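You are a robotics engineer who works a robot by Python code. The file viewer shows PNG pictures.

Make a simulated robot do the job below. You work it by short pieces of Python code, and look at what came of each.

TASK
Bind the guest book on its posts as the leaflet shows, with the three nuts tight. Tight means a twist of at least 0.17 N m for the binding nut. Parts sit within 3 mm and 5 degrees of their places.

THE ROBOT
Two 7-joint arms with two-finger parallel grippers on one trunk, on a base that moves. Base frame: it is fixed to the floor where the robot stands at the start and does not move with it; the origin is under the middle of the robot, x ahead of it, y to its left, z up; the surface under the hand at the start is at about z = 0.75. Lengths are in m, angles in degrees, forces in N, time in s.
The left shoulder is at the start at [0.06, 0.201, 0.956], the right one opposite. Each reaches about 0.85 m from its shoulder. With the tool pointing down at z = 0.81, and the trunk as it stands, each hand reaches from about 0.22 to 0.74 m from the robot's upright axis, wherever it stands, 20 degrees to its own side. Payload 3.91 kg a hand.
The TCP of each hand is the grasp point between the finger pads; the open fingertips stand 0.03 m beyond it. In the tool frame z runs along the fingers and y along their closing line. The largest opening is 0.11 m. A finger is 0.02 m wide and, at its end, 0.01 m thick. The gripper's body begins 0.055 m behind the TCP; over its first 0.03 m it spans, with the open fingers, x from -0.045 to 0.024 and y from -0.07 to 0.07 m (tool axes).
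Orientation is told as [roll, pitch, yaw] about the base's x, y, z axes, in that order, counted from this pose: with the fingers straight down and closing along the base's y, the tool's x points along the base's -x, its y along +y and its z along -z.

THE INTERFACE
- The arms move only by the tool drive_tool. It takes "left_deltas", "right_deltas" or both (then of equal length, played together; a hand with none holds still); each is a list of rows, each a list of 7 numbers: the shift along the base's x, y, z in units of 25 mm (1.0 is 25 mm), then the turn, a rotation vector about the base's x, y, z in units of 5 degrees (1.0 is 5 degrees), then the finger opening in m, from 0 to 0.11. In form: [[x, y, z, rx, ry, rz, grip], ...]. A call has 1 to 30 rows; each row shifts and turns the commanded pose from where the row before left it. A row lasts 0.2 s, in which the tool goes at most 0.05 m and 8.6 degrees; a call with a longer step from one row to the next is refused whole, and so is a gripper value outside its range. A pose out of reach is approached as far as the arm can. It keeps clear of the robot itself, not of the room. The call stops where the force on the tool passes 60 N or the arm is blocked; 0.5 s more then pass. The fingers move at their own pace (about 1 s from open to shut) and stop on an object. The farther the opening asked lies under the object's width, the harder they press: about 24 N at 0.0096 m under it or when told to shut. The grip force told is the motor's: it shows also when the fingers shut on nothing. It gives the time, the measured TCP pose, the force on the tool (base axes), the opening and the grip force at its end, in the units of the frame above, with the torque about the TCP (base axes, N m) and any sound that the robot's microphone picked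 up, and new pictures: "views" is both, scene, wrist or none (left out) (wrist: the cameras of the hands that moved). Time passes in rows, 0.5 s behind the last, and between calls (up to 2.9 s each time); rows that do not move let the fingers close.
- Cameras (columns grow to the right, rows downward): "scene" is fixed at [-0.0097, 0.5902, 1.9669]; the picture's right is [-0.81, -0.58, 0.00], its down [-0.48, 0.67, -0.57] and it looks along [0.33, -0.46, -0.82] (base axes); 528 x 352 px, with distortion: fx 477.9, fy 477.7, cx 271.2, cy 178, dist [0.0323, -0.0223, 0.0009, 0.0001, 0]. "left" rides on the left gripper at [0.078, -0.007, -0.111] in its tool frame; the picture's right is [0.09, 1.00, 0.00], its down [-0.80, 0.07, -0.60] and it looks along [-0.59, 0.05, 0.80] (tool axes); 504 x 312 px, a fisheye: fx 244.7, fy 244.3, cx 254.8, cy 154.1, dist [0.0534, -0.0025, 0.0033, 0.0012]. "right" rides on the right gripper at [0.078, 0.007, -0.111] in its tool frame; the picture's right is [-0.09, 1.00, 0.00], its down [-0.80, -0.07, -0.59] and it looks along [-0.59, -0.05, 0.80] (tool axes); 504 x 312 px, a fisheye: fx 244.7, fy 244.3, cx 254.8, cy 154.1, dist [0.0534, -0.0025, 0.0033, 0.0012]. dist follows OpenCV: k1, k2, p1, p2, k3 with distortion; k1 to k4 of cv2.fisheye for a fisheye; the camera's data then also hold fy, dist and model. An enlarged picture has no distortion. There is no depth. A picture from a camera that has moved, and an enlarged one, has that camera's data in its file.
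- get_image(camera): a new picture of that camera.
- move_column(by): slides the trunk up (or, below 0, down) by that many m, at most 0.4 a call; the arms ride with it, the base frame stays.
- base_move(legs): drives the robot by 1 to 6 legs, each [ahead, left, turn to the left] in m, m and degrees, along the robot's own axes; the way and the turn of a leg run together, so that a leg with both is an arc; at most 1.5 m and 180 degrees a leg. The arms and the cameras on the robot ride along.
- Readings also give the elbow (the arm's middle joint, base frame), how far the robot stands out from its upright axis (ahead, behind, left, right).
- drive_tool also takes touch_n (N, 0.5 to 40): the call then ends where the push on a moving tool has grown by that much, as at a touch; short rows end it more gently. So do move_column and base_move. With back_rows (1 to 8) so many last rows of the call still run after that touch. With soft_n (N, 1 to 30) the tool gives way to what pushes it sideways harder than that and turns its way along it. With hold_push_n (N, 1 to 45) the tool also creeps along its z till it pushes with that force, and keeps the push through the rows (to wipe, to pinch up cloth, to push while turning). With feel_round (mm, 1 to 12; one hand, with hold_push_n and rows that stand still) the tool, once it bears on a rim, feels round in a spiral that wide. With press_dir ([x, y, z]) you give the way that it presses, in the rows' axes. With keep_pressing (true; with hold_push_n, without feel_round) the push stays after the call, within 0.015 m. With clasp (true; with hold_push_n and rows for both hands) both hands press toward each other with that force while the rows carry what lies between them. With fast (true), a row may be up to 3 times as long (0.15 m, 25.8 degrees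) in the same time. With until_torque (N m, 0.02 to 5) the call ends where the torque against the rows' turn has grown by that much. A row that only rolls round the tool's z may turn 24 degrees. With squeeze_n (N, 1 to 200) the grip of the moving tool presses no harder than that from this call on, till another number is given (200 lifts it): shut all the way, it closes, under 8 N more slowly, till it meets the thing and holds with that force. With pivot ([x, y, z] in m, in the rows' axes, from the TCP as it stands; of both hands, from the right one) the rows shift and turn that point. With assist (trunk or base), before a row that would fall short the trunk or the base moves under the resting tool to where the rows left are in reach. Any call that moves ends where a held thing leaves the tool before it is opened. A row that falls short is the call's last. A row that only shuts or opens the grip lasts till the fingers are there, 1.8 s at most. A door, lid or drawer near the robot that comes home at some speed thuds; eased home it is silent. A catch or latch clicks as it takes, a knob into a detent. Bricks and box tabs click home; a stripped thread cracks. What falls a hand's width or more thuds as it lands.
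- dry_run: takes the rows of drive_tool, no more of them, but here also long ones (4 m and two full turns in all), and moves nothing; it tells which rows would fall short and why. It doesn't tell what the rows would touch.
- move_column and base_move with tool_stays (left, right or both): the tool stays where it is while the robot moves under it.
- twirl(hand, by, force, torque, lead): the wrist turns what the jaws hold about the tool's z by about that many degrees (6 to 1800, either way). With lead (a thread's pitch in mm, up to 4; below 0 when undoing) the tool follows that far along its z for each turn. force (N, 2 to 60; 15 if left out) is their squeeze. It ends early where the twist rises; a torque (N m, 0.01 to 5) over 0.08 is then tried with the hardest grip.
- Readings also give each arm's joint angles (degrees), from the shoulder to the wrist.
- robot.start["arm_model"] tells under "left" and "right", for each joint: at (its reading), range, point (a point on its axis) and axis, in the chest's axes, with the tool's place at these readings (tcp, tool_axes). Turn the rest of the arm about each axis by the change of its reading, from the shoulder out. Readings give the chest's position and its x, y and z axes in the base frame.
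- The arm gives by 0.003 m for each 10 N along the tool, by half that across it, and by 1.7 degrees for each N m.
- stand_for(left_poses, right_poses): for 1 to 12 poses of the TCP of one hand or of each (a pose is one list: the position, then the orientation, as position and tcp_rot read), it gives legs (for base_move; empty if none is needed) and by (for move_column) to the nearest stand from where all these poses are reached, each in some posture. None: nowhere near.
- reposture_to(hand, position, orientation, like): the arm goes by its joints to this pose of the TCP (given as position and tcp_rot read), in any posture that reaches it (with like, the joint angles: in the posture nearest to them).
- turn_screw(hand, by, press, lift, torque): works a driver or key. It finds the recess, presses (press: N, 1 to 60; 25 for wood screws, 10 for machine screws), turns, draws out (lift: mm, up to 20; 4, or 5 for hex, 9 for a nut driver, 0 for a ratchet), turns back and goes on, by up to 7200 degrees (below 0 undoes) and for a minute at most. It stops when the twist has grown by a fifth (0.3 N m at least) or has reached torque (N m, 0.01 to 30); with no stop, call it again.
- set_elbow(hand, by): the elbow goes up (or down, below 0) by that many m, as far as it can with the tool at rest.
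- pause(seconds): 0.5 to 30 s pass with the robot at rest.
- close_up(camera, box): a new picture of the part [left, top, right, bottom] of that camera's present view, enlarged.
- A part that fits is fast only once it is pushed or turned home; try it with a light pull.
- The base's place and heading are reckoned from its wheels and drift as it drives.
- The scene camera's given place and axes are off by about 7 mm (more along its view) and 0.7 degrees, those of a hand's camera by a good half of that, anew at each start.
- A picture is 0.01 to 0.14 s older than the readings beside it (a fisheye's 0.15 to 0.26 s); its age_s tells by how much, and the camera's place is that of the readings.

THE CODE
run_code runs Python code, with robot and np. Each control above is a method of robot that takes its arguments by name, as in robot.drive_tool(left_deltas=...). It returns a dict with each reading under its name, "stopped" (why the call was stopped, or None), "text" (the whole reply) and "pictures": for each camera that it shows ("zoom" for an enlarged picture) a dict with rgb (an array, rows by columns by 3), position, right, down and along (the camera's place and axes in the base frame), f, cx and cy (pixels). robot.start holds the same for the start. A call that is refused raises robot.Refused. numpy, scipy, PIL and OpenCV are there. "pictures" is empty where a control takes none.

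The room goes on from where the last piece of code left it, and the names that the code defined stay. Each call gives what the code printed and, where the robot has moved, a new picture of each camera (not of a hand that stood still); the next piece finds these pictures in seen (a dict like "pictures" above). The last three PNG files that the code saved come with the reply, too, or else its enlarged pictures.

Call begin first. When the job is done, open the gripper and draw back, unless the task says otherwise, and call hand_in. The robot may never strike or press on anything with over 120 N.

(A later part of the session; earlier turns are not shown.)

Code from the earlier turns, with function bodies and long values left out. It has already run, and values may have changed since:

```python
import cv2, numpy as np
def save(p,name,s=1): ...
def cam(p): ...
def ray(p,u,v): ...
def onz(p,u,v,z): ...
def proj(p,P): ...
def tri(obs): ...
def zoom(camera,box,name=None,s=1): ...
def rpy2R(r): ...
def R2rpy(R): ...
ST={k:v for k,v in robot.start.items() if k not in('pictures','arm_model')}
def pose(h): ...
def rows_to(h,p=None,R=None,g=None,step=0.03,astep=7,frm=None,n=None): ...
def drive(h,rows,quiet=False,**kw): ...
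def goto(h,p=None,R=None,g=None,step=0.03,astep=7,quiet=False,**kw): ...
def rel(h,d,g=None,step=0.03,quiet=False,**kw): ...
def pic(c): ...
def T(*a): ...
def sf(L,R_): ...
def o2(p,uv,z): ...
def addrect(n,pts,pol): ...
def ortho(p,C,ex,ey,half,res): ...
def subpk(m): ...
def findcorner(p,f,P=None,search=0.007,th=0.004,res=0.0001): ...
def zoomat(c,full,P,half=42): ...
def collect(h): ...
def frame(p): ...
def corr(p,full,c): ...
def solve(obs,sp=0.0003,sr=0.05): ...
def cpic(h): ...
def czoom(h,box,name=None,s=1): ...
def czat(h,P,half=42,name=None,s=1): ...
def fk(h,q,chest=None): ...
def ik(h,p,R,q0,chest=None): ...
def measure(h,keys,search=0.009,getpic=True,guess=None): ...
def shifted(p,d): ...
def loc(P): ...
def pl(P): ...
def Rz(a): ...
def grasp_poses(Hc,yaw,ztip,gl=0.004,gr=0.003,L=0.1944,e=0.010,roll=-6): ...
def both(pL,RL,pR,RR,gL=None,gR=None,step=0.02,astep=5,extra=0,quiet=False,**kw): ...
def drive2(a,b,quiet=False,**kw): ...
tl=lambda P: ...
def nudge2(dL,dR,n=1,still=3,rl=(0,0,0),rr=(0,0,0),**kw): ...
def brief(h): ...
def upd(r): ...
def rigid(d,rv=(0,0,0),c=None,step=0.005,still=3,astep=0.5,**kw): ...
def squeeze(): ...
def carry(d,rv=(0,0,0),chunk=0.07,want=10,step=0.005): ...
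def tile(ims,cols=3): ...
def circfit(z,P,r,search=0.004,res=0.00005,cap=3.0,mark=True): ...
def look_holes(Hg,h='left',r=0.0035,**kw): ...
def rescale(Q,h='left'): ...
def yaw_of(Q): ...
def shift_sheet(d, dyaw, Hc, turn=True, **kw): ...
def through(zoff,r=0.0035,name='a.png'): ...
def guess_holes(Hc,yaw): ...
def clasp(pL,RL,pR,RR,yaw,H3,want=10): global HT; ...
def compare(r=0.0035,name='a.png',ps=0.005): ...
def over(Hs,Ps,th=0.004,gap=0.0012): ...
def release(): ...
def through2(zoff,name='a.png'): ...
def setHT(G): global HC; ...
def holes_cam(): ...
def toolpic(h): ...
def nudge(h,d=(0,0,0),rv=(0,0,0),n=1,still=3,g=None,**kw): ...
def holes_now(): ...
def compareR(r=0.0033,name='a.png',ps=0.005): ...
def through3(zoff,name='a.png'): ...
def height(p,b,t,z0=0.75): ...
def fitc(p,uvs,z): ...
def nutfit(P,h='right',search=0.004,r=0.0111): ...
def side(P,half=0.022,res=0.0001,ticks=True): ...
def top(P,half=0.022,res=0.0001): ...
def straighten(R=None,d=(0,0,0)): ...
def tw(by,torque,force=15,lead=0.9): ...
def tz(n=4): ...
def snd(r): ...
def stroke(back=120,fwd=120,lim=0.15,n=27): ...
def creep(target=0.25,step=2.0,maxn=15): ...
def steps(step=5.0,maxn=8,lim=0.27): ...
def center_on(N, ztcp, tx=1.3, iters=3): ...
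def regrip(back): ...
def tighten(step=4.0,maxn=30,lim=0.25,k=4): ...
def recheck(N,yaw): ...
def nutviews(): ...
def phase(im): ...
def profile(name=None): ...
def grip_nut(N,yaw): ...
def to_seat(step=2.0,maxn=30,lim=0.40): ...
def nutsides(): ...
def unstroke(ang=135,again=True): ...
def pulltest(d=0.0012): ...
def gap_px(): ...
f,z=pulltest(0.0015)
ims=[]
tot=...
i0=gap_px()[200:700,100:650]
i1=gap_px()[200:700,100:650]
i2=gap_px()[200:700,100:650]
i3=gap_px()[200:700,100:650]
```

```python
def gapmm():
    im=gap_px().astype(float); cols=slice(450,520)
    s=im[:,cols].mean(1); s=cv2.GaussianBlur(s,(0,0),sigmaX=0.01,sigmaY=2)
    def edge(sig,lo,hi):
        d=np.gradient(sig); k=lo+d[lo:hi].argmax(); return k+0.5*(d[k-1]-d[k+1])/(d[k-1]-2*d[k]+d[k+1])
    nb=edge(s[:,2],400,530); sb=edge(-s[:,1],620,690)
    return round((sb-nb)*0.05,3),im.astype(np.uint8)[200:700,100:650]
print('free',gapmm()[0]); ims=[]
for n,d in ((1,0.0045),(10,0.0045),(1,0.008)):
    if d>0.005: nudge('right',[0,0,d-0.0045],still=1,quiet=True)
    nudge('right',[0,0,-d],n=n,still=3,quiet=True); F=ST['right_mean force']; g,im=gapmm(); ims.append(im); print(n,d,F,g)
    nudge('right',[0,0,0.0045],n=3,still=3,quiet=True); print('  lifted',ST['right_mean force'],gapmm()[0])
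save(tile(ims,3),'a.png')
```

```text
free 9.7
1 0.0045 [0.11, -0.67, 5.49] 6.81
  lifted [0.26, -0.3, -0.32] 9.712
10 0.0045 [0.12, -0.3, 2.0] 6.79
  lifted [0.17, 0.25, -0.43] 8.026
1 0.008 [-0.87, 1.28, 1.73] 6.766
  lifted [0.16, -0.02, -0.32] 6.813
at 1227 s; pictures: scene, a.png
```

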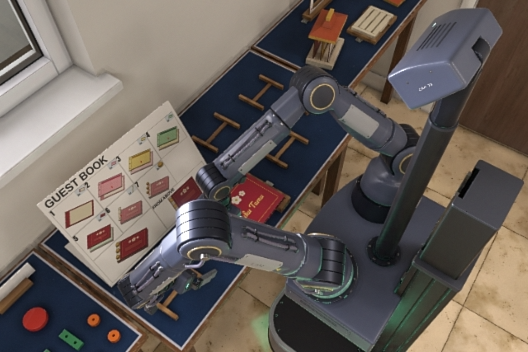

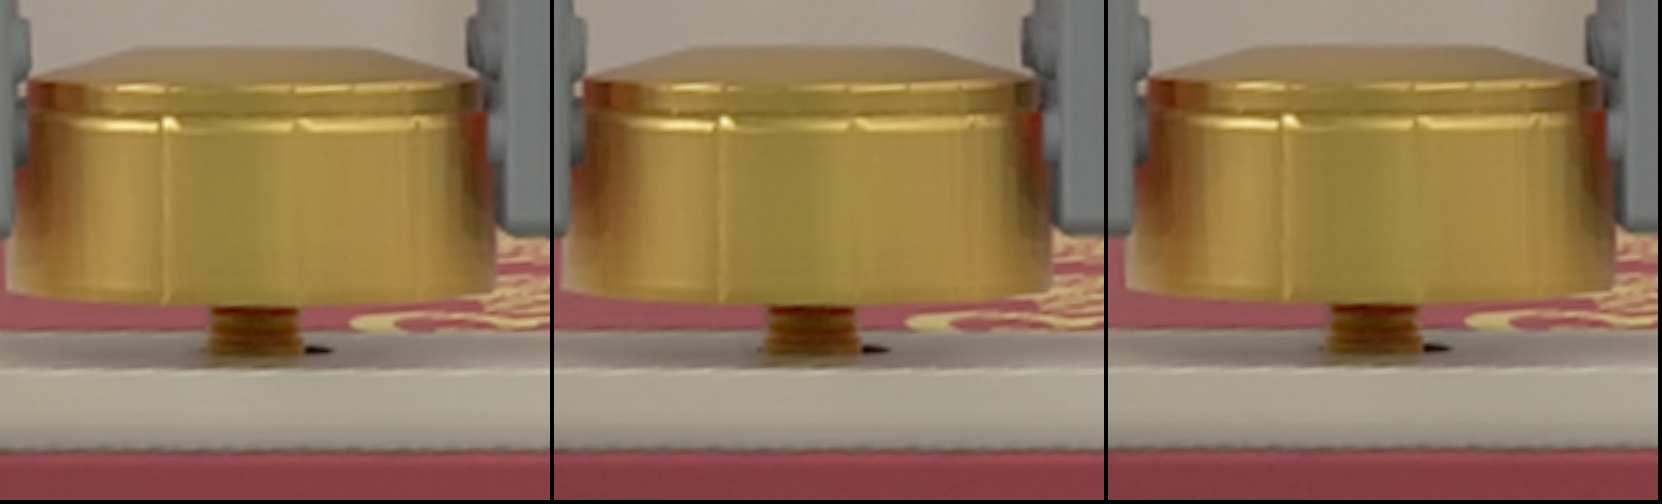

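```python
nudge('right',[0,0,-0.001],still=3)
def fstroke(ang=135,back=135,lim=0.3,drop=None):
    dz=-0.0008*ang/360 if drop is None else drop
    r=nudge('right',[0,0,dz],rv=(0,0,-ang),n=int(np.ceil(ang/8)),still=2,quiet=True,until_torque=lim)
    s=f"{ST['right_tcp_rot'][2]} T={ST['right_torque'][2]} F={ST['right_mean force']} gap={ST['right_finger_gap']} z={ST['right_position'][2]} {r['stopped']} {snd(r)}"
    if r['stopped'] or snd(r): print(s); return False
    nudge('right',g=0.034,still=3,quiet=True); nudge('right',rv=(0,0,back),n=7,still=1,quiet=True); nudge('right',g=0.0,still=2,quiet=True)
    print(s,'| regrip',ST['right_tcp_rot'][2],ST['right_finger_gap']); return True
tot=0
if fstroke(112.5,135): tot+=112.5
print(gapmm()[0])
for i in range(8):
    if not fstroke(): break
    tot+=135
g,im=gapmm(); print(tot,g); save(im,'a.png')
```

```text
r t=1227.4 p=[0.4599, 0.1537, 0.8285] r=[0.3, 0.4, 92.4] F=[0.18, -0.6, -0.03] T=[-0.05, 0.0, -0.02] gap=0.0225 gf=23.9 stop=None
-20.2 T=0.02 F=[0.18, -0.1, -0.53] gap=0.0225 z=0.8288 None [] | regrip 114.8 0.0226
6.795
-20.2 T=0.0 F=[-0.23, 0.62, -0.07] gap=0.0226 z=0.8298 None [] | regrip 114.8 0.0225
-20.3 T=-0.01 F=[-0.21, -1.85, 0.12] gap=0.0225 z=0.8294 None [] | regrip 114.7 0.0222
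-20.1 T=0.03 F=[-2.37, 1.4, -0.3] gap=0.0222 z=0.8297 None [] | regrip 115.1 0.0223
-20.2 T=0.01 F=[-1.37, 0.26, -0.21] gap=0.0223 z=0.8309 None [] | regrip 114.9 0.0224
-20.1 T=0.0 F=[-1.82, 1.49, 0.52] gap=0.0224 z=0.8308 None [] | regrip 115.2 0.0224
-20.3 T=-0.01 F=[-0.17, -1.93, -0.08] gap=0.0224 z=0.8301 None [] | regrip 115.2 0.0226
-20.0 T=0.01 F=[-0.42, -1.85, -0.08] gap=0.0226 z=0.8295 None [] | regrip 115.3 0.0223
-19.8 T=0.07 F=[-2.0, 0.68, 0.28] gap=0.0223 z=0.83 None [] | regrip 115.2 0.0224
1192.5 12.371
at 1302 s; pictures: scene, right, a.png
```

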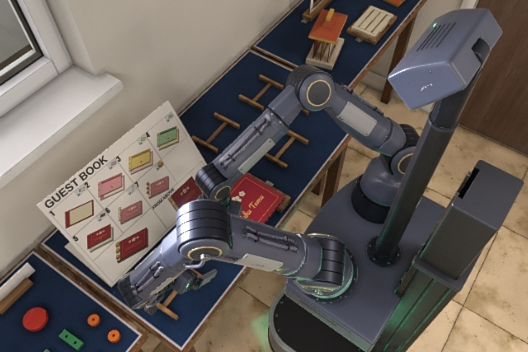

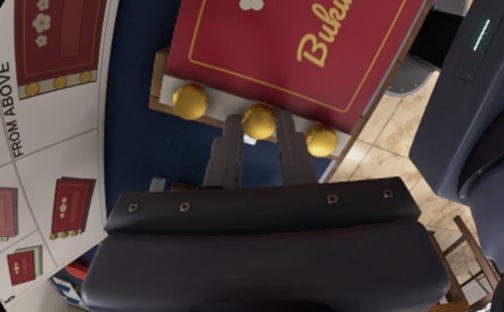

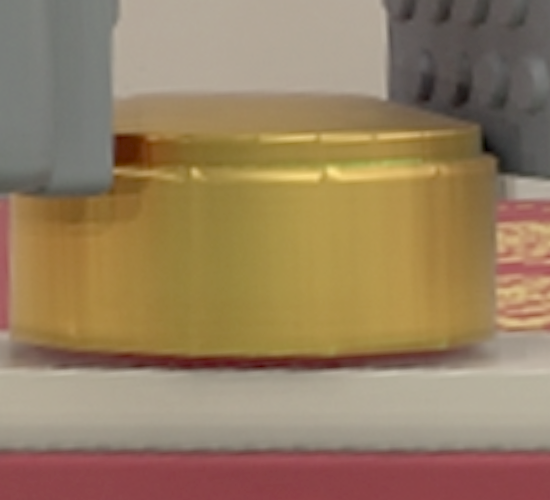

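```python
nudge('right',g=0.035,still=3,quiet=True)
p_=pose('right')[0]; nudge('right',[0,0,0.8248-p_[2]],n=3,touch_n=3); nudge('right',g=0.0,still=2)
fstroke(135,135,drop=0)
im=gap_px()[200:700,100:650]; save(im,'a.png'); print(brief('right'))
to_seat(step=4,maxn=33,lim=0.36)
```

```text
r t=1305.2 p=[0.4604, 0.1527, 0.8243] r=[0.3, 0.1, 115.2] F=[0.01, 0.08, 0.21] T=[-0.02, 0.05, -0.01] gap=0.0353 gf=0.0 stop=None
r t=1306.4 p=[0.461, 0.1533, 0.8256] r=[0.4, 0.3, 115.2] F=[-0.26, -0.05, 0.04] T=[-0.01, 0.02, -0.03] gap=0.0224 gf=24.4 stop=None
-20.0 T=-0.03 F=[-1.02, 1.34, -0.4] gap=0.0224 z=0.824 None [] | regrip 115.1 0.0224
r t=1314.7 p=[0.4596, 0.1537, 0.8249] r=[0.2, -0.1, 115.1] F=[0.43, 0.25, -0.03] T=[-0.04, -0.04, 0.04] gap=0.0224 gf=23.3 stop=None
111.2:-0.04:22.5  107.5:0.0:22.5  103.4:0.03:22.5  99.5:0.02:22.5  95.1:0.03:22.5  91.4:0.0:22.5  87.5:0.03:22.5  83.1:0.04:22.5  79.4:0.01:22.5  75.3:0.02:22.5  71.0:-0.02:22.5  67.3:0.01:22.5  63.3:0.02:22.5  59.3:0.03:22.5  55.3:-0.05:22.4  51.2:0.03:22.4  47.3:0.03:22.4  43.1:0.05:22.6  39.3:0.01:22.4  35.5:0.04:22.4  31.2:0.05:22.4  27.2:0.02:22.4  23.3:0.05:22.4  19.2:0.0:22.4  15.3:-0.04:22.4  11.0:-0.01:22.4  7.1:0.03:22.3  3.5:-0.02:22.3  -0.6:0.03:22.3  -4.9:0.03:22.3  -8.8:0.03:22.4  -12.5:-0.01:22.4  -16.7:0.04:22.4
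r t=1333.8 p=[0.4599, 0.153, 0.8263] r=[0.1, 0.4, -16.7] F=[1.2, 0.9, -0.1] T=[0.04, -0.05, 0.04] gap=0.0224 gf=24.1 stop=None
at 1334 s; pictures: scene, right, a.png
```

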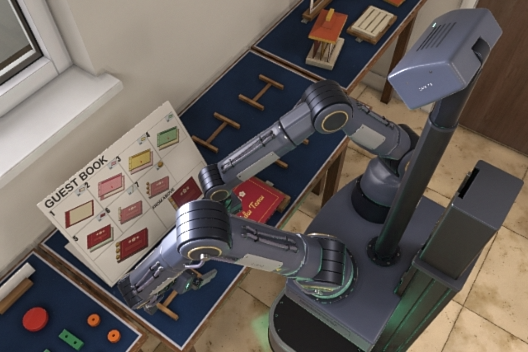

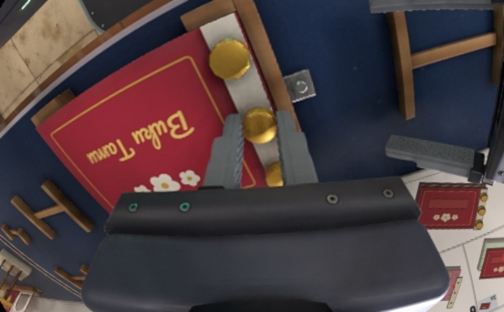

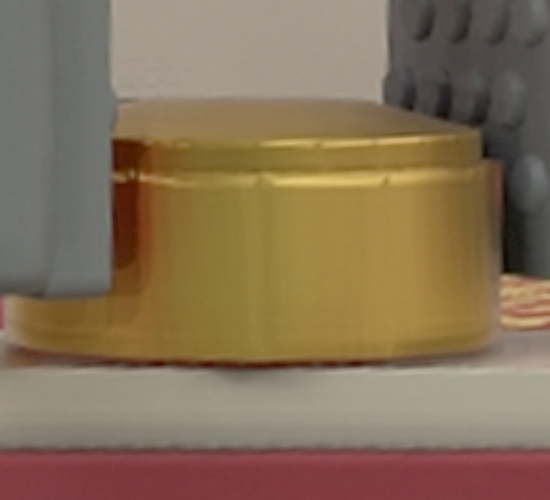

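```python
nudge('right',g=0.034,still=3,quiet=True); nudge('right',[0,0,-0.001],rv=(0,0,135),n=7,still=1,quiet=True); nudge('right',g=0.0,still=2)
to_seat(step=3,maxn=44,lim=0.34)
```

```text
r t=1338.9 p=[0.4596, 0.1529, 0.8247] r=[0.3, 0.4, 118.3] F=[0.42, 0.29, 0.14] T=[0.02, -0.06, 0.07] gap=0.0223 gf=24.1 stop=None
115.4:0.01:22.3  112.5:0.02:22.3  109.5:0.02:22.3  106.4:0.05:22.3  103.4:0.05:22.3  100.4:0.0:22.3  97.4:0.03:22.3  94.4:0.03:22.3  91.4:0.05:22.4  88.4:0.04:22.4  85.3:0.04:22.4  82.4:0.02:22.4  79.4:0.02:22.5  76.4:0.02:22.5  73.5:0.03:22.5  70.6:0.0:22.4  67.4:0.03:22.4  64.3:0.05:22.3  61.5:0.01:22.2  58.4:0.01:22.2  55.4:0.0:22.2  52.3:0.04:22.2  49.5:0.03:22.2  46.5:0.02:22.2  43.4:0.0:22.2  40.5:0.04:22.2  37.5:0.01:22.2  34.5:0.06:22.2  31.5:0.06:22.2  28.7:0.06:22.2  25.7:0.09:22.2  22.7:0.11:22.8
r t=1352.8 p=[0.4599, 0.154, 0.8249] r=[0.1, 0.4, 22.7] F=[0.5, -1.8, 0.0] T=[0.06, 0.03, 0.11] gap=0.0228 gf=23.4 stop=None
at 1353 s; pictures: scene, right
```

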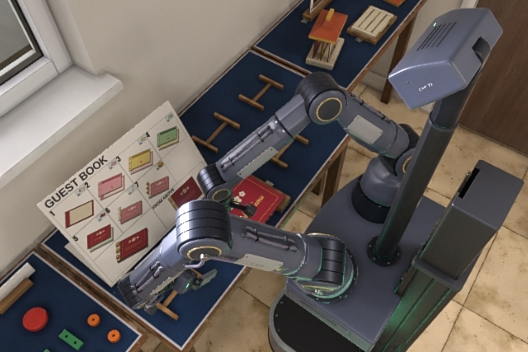

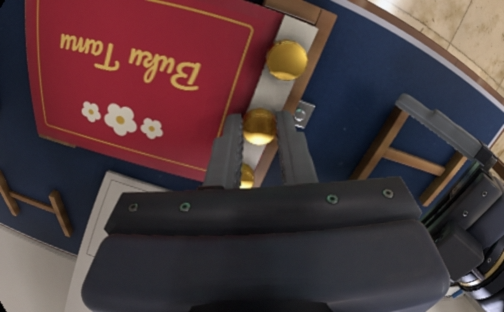

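```python
def raw(step,n,lim=0.36):
    log=[]
    for i in range(n):
        r=nudge('right',rv=(0,0,-step),n=1,still=0,quiet=True); t=ST['right_torque'][2]
        log.append(f"{ST['right_tcp_rot'][2]}:{t}:{ST['right_finger_gap']*1000:.1f}")
        if r['stopped'] or snd(r): print(r['stopped'],snd(r)); break
        if abs(t)>=lim: break
    print('  '.join(log)); print(brief('right'))
raw(2,6)
```

```text
20.5:0.06:22.8  18.6:0.07:22.8  16.6:0.14:22.8  14.5:0.1:22.1  12.8:0.14:22.5  10.6:0.09:22.5
r t=1355.5 p=[0.4601, 0.154, 0.8249] r=[0.2, 0.3, 10.6] F=[-1.3, -0.7, 2.3] T=[0.01, -0.02, 0.09] gap=0.0225 gf=24.7 stop=None
at 1356 s; pictures: scene, right
```

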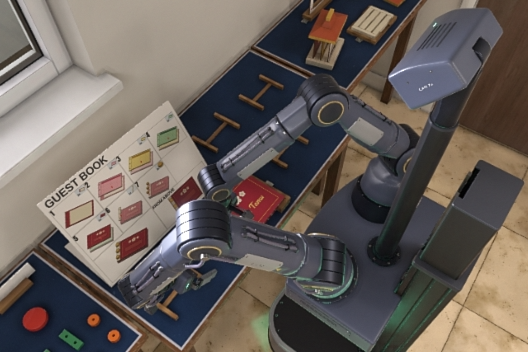

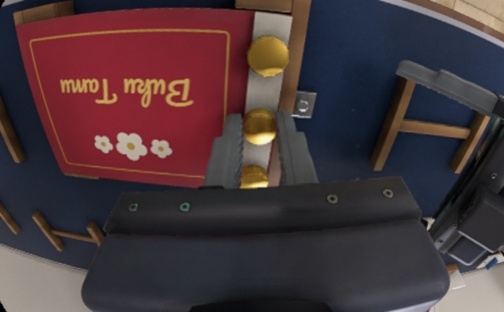

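```python
nudge('right',g=0.034,still=3,quiet=True); nudge('right',rv=(0,0,90),n=5,still=1,quiet=True); nudge('right',g=0.0,still=2)
raw(2.5,36,lim=0.32)
```

```text
r t=1359.7 p=[0.4594, 0.1536, 0.826] r=[0.1, 0.2, 100.5] F=[0.73, 0.38, 0.11] T=[0.05, -0.08, 0.0] gap=0.0226 gf=23.7 stop=None
98.3:0.11:22.6  95.7:0.16:22.6  93.1:0.12:22.6  90.8:0.13:22.6  88.1:0.14:22.6  85.7:0.16:22.6  83.2:0.17:22.6  80.6:0.17:22.6  78.3:0.17:22.6  75.9:0.16:22.6  73.4:0.18:22.6  70.8:0.16:22.6  68.3:0.21:22.6  65.7:0.22:22.6  63.4:0.21:22.6  60.6:0.24:22.6  58.4:0.22:22.6  55.9:0.24:22.6  52.9:0.25:22.6  50.7:0.26:22.6  48.5:0.27:22.6  45.7:0.28:22.6  43.2:0.26:22.6  40.9:0.3:22.6  38.3:0.31:22.6  35.7:0.29:22.6  33.5:0.27:22.6  30.8:0.27:22.6  28.0:0.17:22.6  25.9:0.32:22.6
r t=1374.1 p=[0.4594, 0.1537, 0.8258] r=[0.2, 0.3, 25.9] F=[3.0, -0.2, 2.2] T=[0.0, -0.07, 0.32] gap=0.0226 gf=23.5 stop=None
at 1374 s; pictures: scene, right
```

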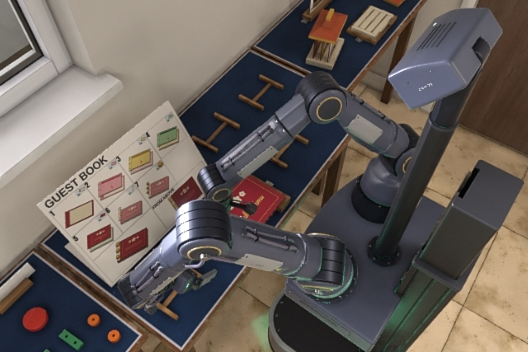

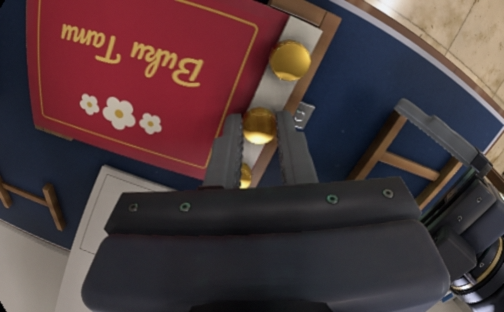

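```python
print(brief('right'))
print(brief('left'))
```

```text
r t=1374.1 p=[0.4594, 0.1537, 0.8258] r=[0.2, 0.3, 25.9] F=[3.0, -0.2, 2.2] T=[0.0, -0.07, 0.32] gap=0.0226 gf=23.5 stop=None
l t=1374.1 p=[0.4658, 0.2757, 0.7966] r=[0.5, -48.2, -90.2] F=[-0.8, 0.0, 0.5] T=[-0.03, -0.02, 0.02] gap=0.1099 gf=0.1 stop=None
at 1374 s; pictures: none, as the robot has not moved
```

```python
grip_nut([0.409,0.152],61.8)
raw(1.5,5,lim=0.34)
```

```text
nut [0.4079 0.1538 0.8004] 0.73 [ 0.7119 -1.3366 36.779 ] z 0.8371 [ 0.3301 -0.008  61.8589]
nut [0.4056 0.148  0.8   ] -1 [ 5.6031 -0.4054 38.4434] z 0.8387 [ 0.1004 -0.0002 61.9015]
r t=1385.4 p=[0.409, 0.1496, 0.8253] r=[0.1, 0.1, 61.3] F=[-0.32, 0.15, 0.11] T=[-0.01, 0.01, 0.0] gap=0.0226 gf=24.2 stop=None
60.6:0.25:22.6  59.3:0.33:22.6  57.6:0.31:22.6  56.2:0.31:22.6  54.4:0.33:22.6
r t=1387.6 p=[0.4077, 0.1484, 0.8248] r=[0.0, 0.1, 54.4] F=[0.8, -1.6, 0.5] T=[0.02, -0.02, 0.33] gap=0.0226 gf=24.2 stop=None
at 1388 s; pictures: scene, right, 1700_zoom.png, 1704_zoom.png
```

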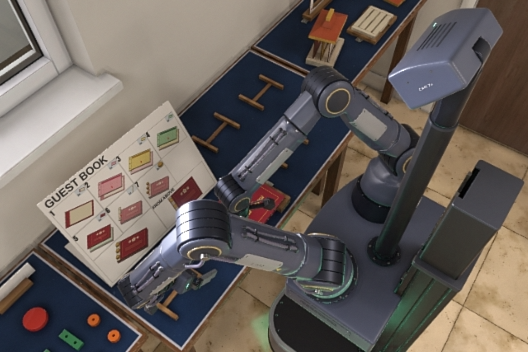

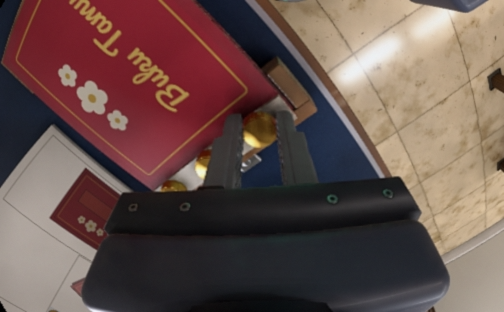

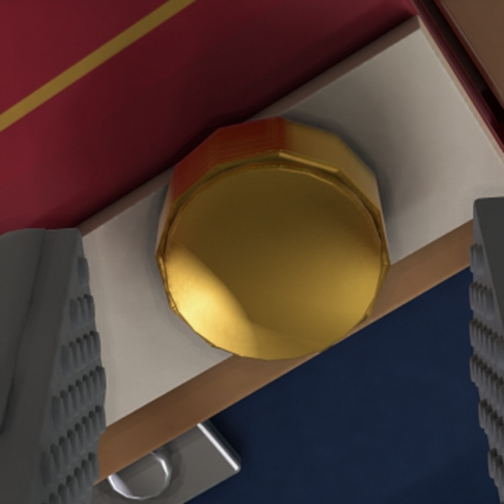

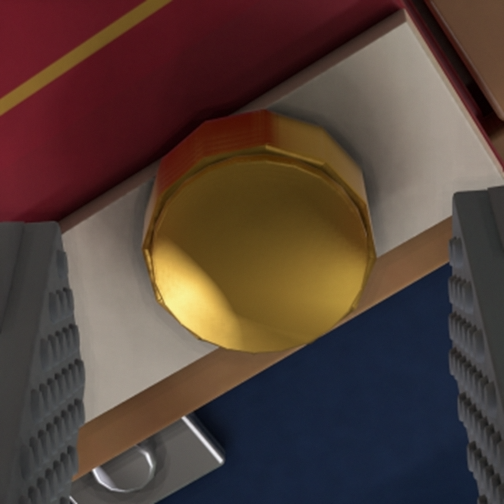

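```python
grip_nut([0.509,0.155],76)
raw(1.5,4,lim=0.35)
```

```text
nut [0.5094 0.1541 0.8006] 0.75 [ 1.061  -1.94   36.9508] z 0.8373 [ 0.0193 -0.0793 75.7241]
nut [0.5103 0.1547 0.8004] 0.74 [ 0.5382 -0.3143 36.8023] z 0.8371 [-0.0745 -0.1445 75.745 ]
r t=1398.2 p=[0.5092, 0.1542, 0.826] r=[0.0, -0.1, 75.6] F=[0.34, -0.05, 0.08] T=[0.01, -0.04, 0.04] gap=0.0226 gf=24.4 stop=None
74.8:0.33:22.6  73.4:0.39:22.6
r t=1399.3 p=[0.5093, 0.1542, 0.826] r=[0.2, 0.0, 73.4] F=[0.8, -0.7, 2.2] T=[-0.02, 0.0, 0.39] gap=0.0226 gf=24.0 stop=None
at 1399 s; pictures: scene, right, 1720_zoom.png, 1724_zoom.png
```

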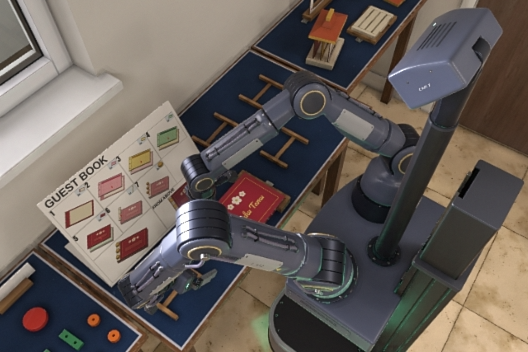

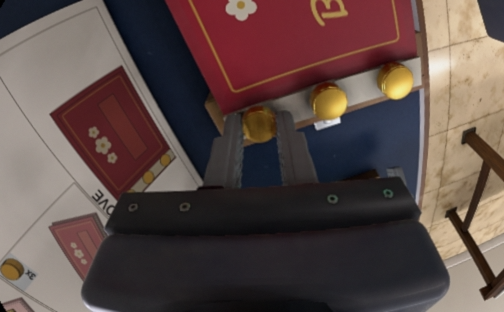

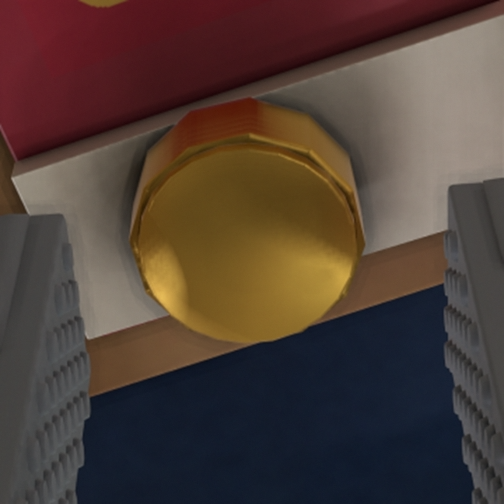

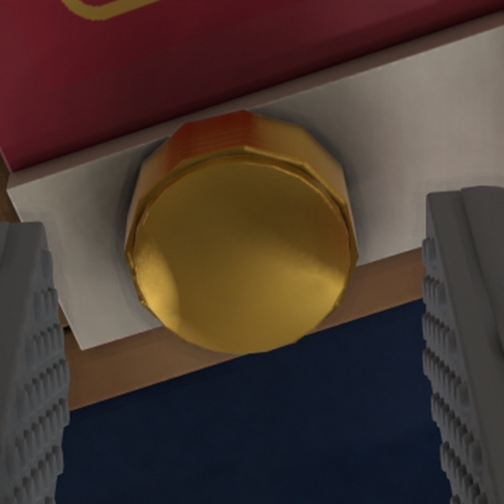

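```python
grip_nut([0.459,0.1535],70.9)
raw(1.5,4,lim=0.33)
```

```text
nut [0.4588 0.154  0.8001] 0.77 [-0.0882 -3.2789 36.5113] z 0.8368 [ 0.0187 -0.311  71.0438]
nut [0.4605 0.1532 0.8003] 0.69 [-0.4887 -0.2381 39.1724] z 0.8395 [-0.0756 -0.3134 71.1084]
r t=1410.2 p=[0.4609, 0.1547, 0.8246] r=[0.0, -0.3, 71.1] F=[-0.17, 0.0, 0.03] T=[-0.01, 0.02, 0.0] gap=0.0224 gf=23.6 stop=None
70.1:0.33:22.4
r t=1410.7 p=[0.4609, 0.1547, 0.8246] r=[0.0, -0.1, 70.1] F=[-0.1, -1.3, 0.1] T=[-0.01, -0.04, 0.33] gap=0.0224 gf=24.1 stop=None
at 1411 s; pictures: scene, right, 1736_zoom.png, 1740_zoom.png
```

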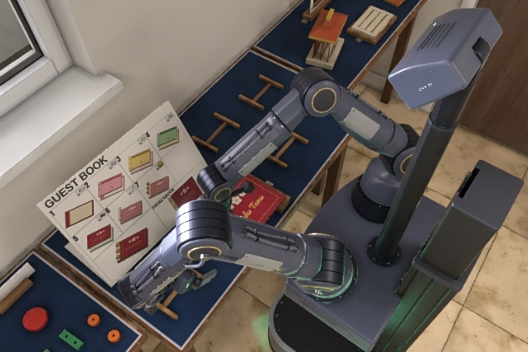

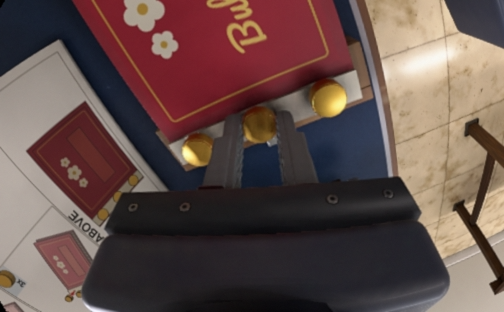

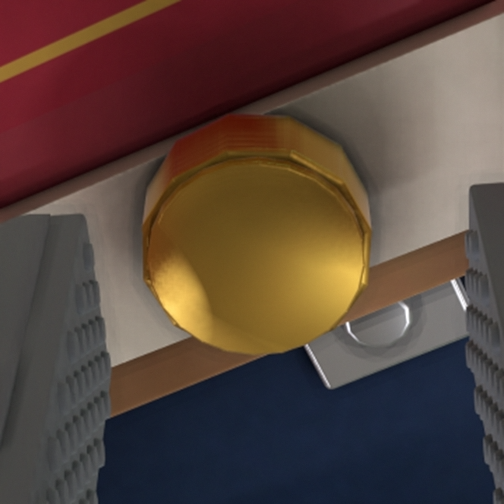

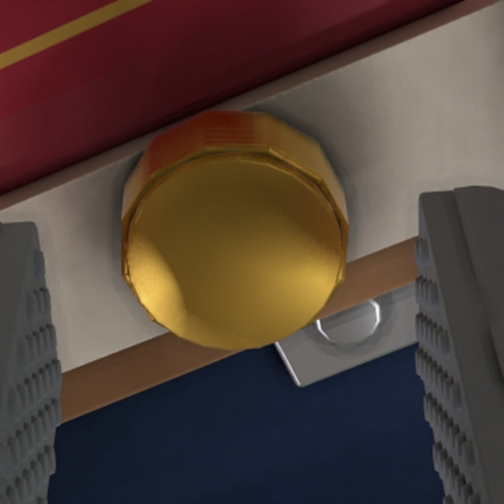

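```python
nudge('right',g=0.037,still=4)
nudge('right',[0,0,0.03],n=4,still=1)
nudge('right',[0,0,0.07],n=4,still=1)
goto('right',[0.44,0.06,0.96],rpy2R([0,0,45]),g=0.11,step=0.02,astep=7)
```

```text
r t=1412.2 p=[0.4599, 0.1542, 0.8256] r=[0.0, 0.0, 69.1] F=[0.02, -0.24, -0.1] T=[0.0, 0.02, 0.01] gap=0.0365 gf=0.1 stop=None
r t=1413.6 p=[0.4611, 0.1536, 0.8546] r=[0.0, 0.0, 69.1] F=[0.2, 0.0, -0.6] T=[-0.01, -0.03, 0.0] gap=0.0365 gf=0.0 stop=None
r t=1414.8 p=[0.4612, 0.1547, 0.9244] r=[-0.1, -0.1, 69.2] F=[-0.4, -0.8, 0.9] T=[-0.01, -0.01, 0.0] gap=0.0365 gf=0.1 stop=None
r t=1416.4 p=[0.4393, 0.0587, 0.9592] r=[0.1, 0.0, 45.2] F=[-0.7, -0.7, 0.9] T=[-0.04, -0.01, -0.01] gap=0.1096 gf=0.0 stop=None
at 1416 s; pictures: scene, right
```

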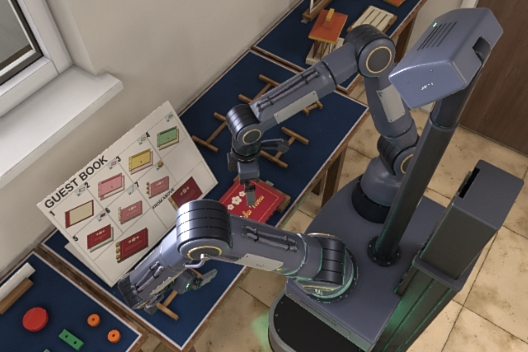

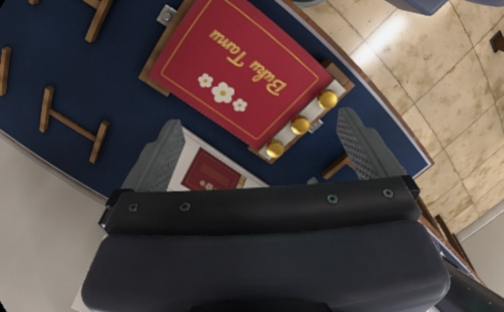

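```python
cpic('left')
a=czat('left',[0.459,0.1535,0.795],half=90,name='fin_side.png',s=2)
cpic('right')
b=czat('right',[0.459,0.08,0.795],half=110,name='fin_top.png',s=2)
c=zoom('scene',[30,95,230,290],name='fin_leaf.png',s=2)
```

```text
at 1416 s; pictures: fin_side.png, fin_top.png, fin_leaf.png
```

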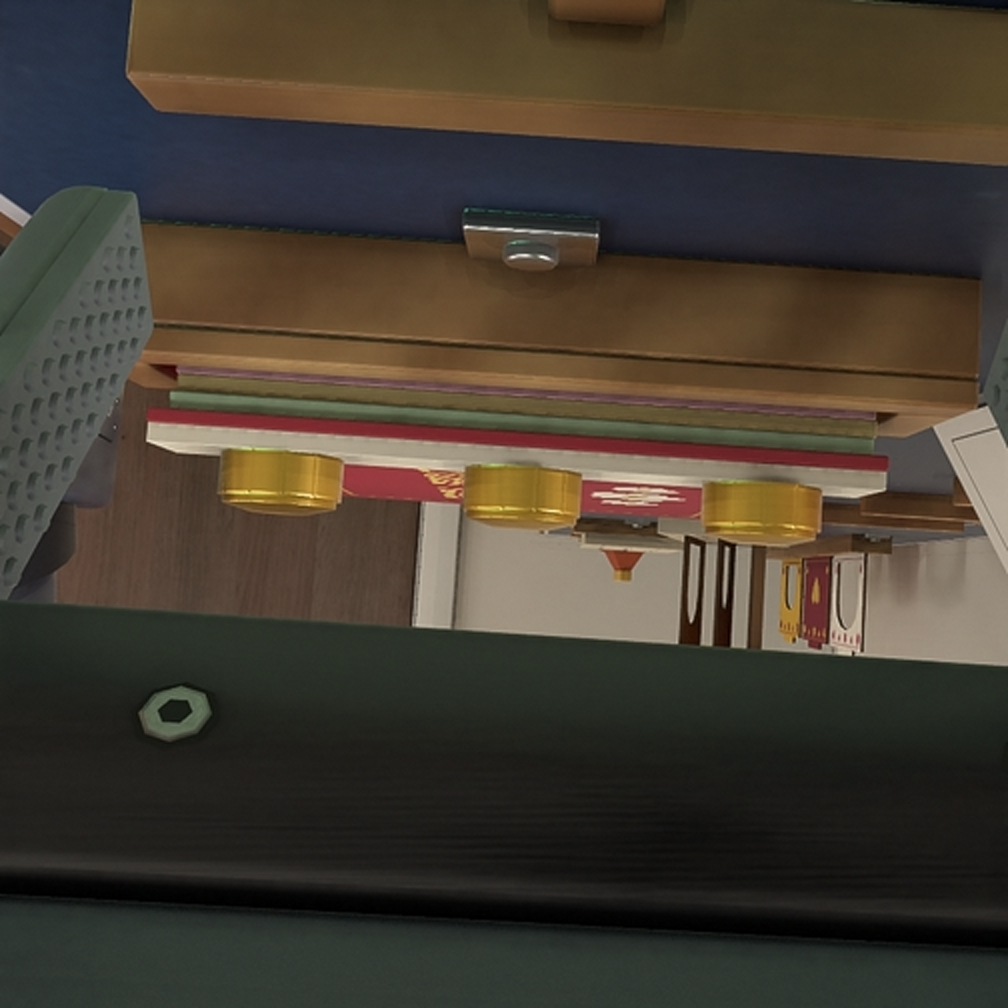

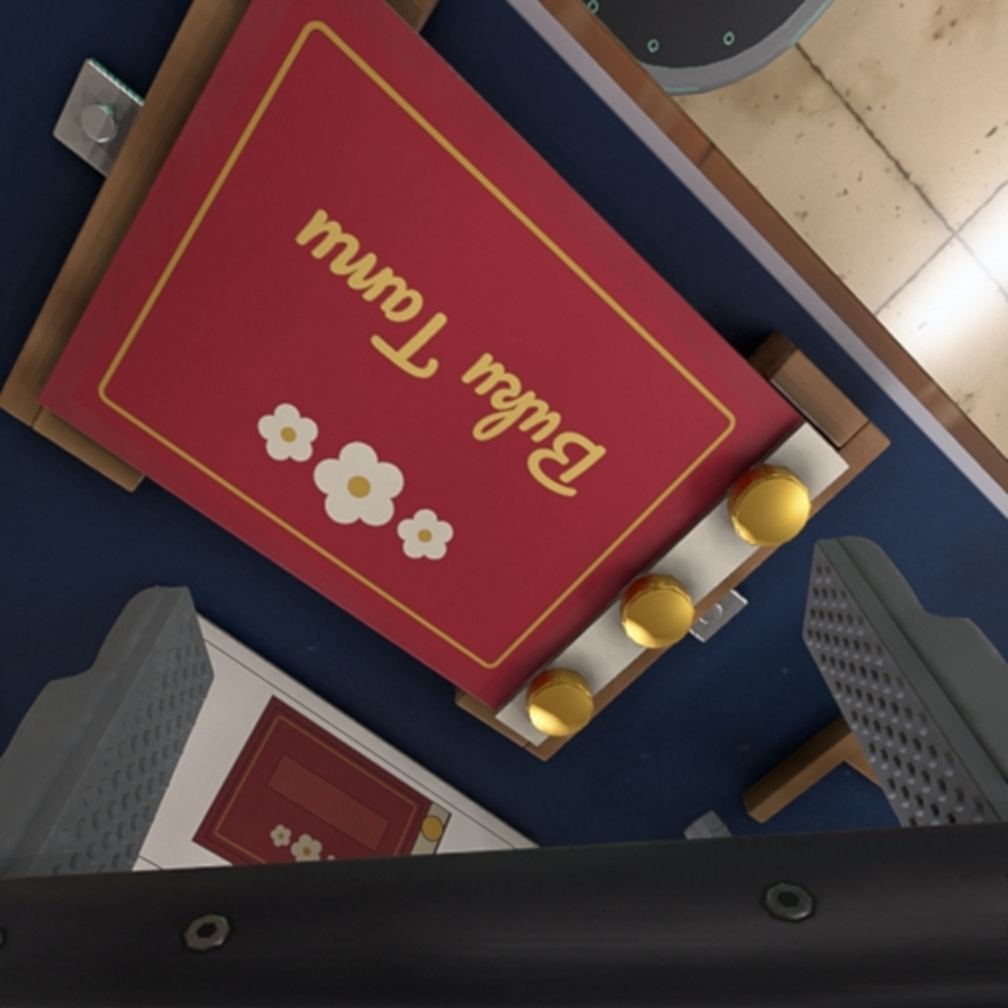

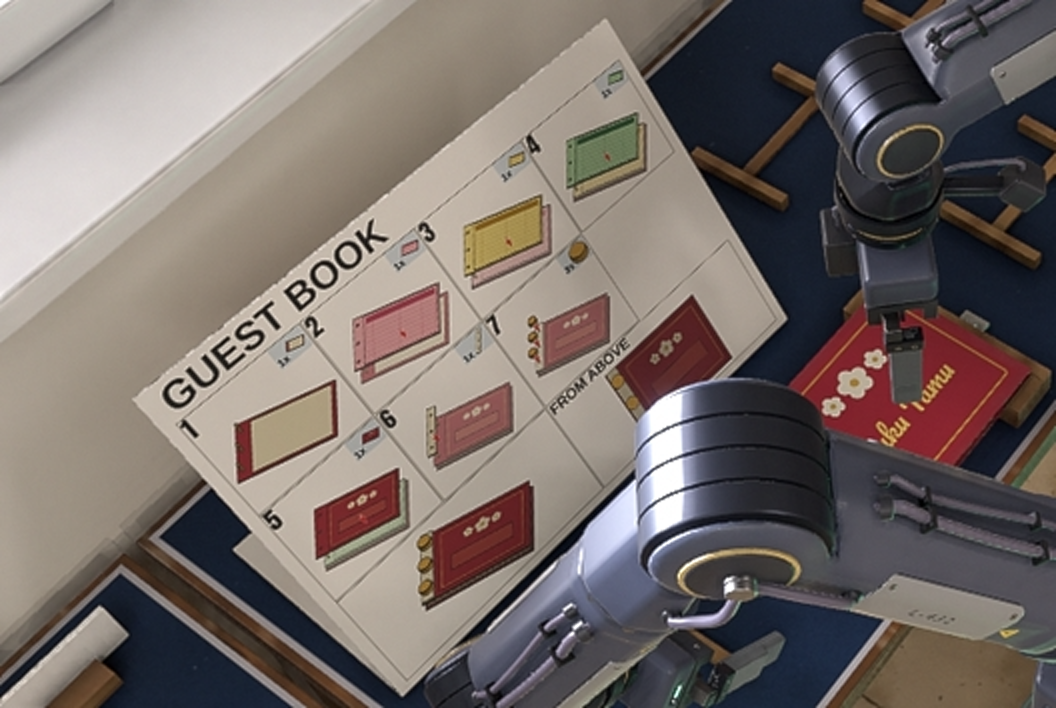

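```python
pl,Rl=pose('left')
nudge('left',[0,0,0.03],n=4,still=1,touch_n=8)
nudge('left',[-0.03,0,0.10],n=7,still=1)
print(brief('left'), ST.get('left_elbow'))
```

```text
l t=1418.0 p=[0.4656, 0.2752, 0.8274] r=[0.5, -48.2, -90.2] F=[-0.7, -0.6, 0.3] T=[0.02, 0.01, 0.03] gap=0.1099 gf=0.2 stop=None
l t=1419.9 p=[0.4359, 0.2771, 0.9262] r=[0.5, -48.2, -90.2] F=[-0.4, -0.3, 0.0] T=[0.0, 0.0, 0.0] gap=0.1099 gf=0.0 stop=None
l t=1419.9 p=[0.4359, 0.2771, 0.9262] r=[0.5, -48.2, -90.2] F=[-0.4, -0.3, 0.0] T=[0.0, 0.0, 0.0] gap=0.1099 gf=0.0 stop=None [0.2333, 0.2812, 1.2558]
at 1420 s; pictures: scene, left
```

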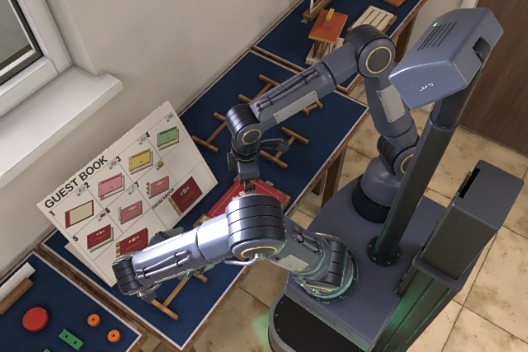

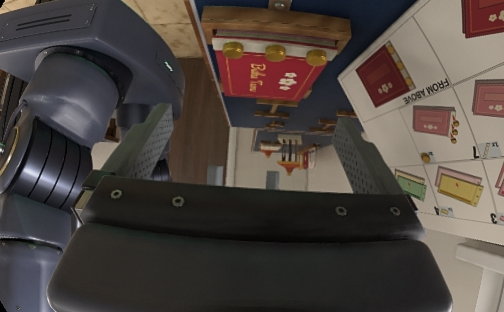

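```python
goto('left',[0.41,0.36,0.97],rpy2R([0,-15,-70]),g=0.11,step=0.02,astep=6)
goto('right',[0.41,-0.16,0.98],rpy2R([0,0,20]),g=0.11,step=0.025,astep=6)
r=robot.pause(seconds=3); print(r['text'][:900])
c=zoom('scene',[190,150,320,260],name='fin_scene.png',s=2)
```

```text
l t=1421.8 p=[0.4104, 0.3587, 0.971] r=[0.3, -15.0, -69.9] F=[0.5, -0.1, 0.8] T=[-0.01, 0.01, -0.01] gap=0.1099 gf=0.0 stop=None
r t=1424.0 p=[0.4096, -0.1605, 0.9816] r=[0.2, -0.5, 19.9] F=[-0.4, 0.4, 0.1] T=[0.0, 0.04, 0.02] gap=0.1096 gf=0.1 stop=None
clock: 1427.0
left_position: [0.4106, 0.3581, 0.9714]
left_tcp_rot: [0.2, -15.0, -69.9]
left_ft_force: [-0.4, 0.1, -0.1]
left_mean force: [0.07, 0.09, -0.01]
left_torque: [-0.02, 0.0, 0.03]
left_finger_gap: 0.1099
left_grip_force: 0.0
left_joint angles: [17.6, -4.0, -19.5, 102.2, -2.9, 73.7, -107.3]
left_elbow: [0.1391, 0.2478, 1.276]
right_position: [0.4105, -0.1614, 0.9812]
right_tcp_rot: [0.0, -0.4, 20.0]
right_ft_force: [0.1, 0.2, -0.3]
right_mean force: [0.06, -0.03, 0.07]
right_torque: [-0.01, -0.03, 0.03]
right_finger_gap: 0.1096
right_grip_force: 0.0
right_joint angles: [-38.9, 4.6, -3.8, 115.1, -16.8, 72.3, 21.8]
right_elbow: [0.1853, -0.358, 1.2768]
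trunk travel left (down, up): [-0.401, 0.189]
robot x, y, heading: [0.1048, -0.0562, -0.2]
stands out: [0.374, 0.287, 0.544, 0.374]
chest position: [0.1058, -0.0592, 0.9574]
chest axes: [[1.0, -0.001, -0.0008], [0.001, 1.0, -0.0006]
at 1427 s; pictures: scene, right, left, fin_scene.png
```

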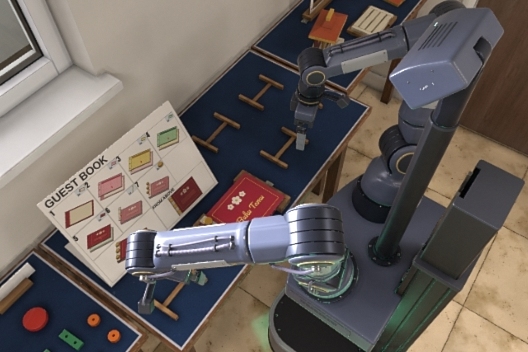

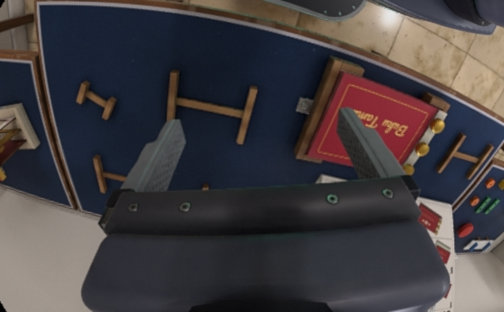

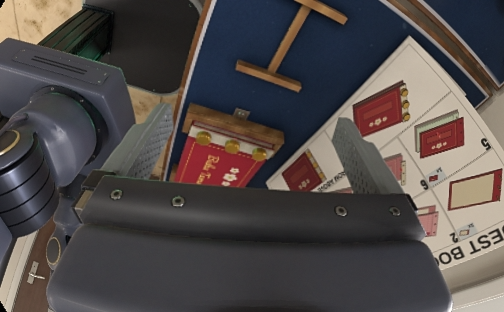

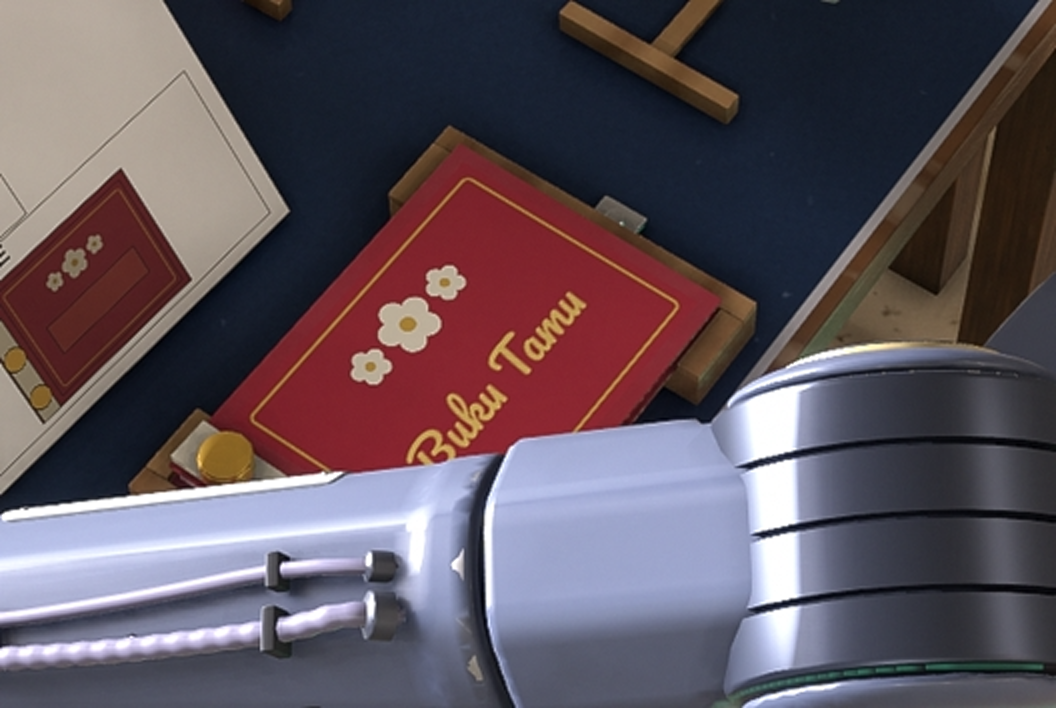

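Request:
hand_in()

```text
Handed in.
```

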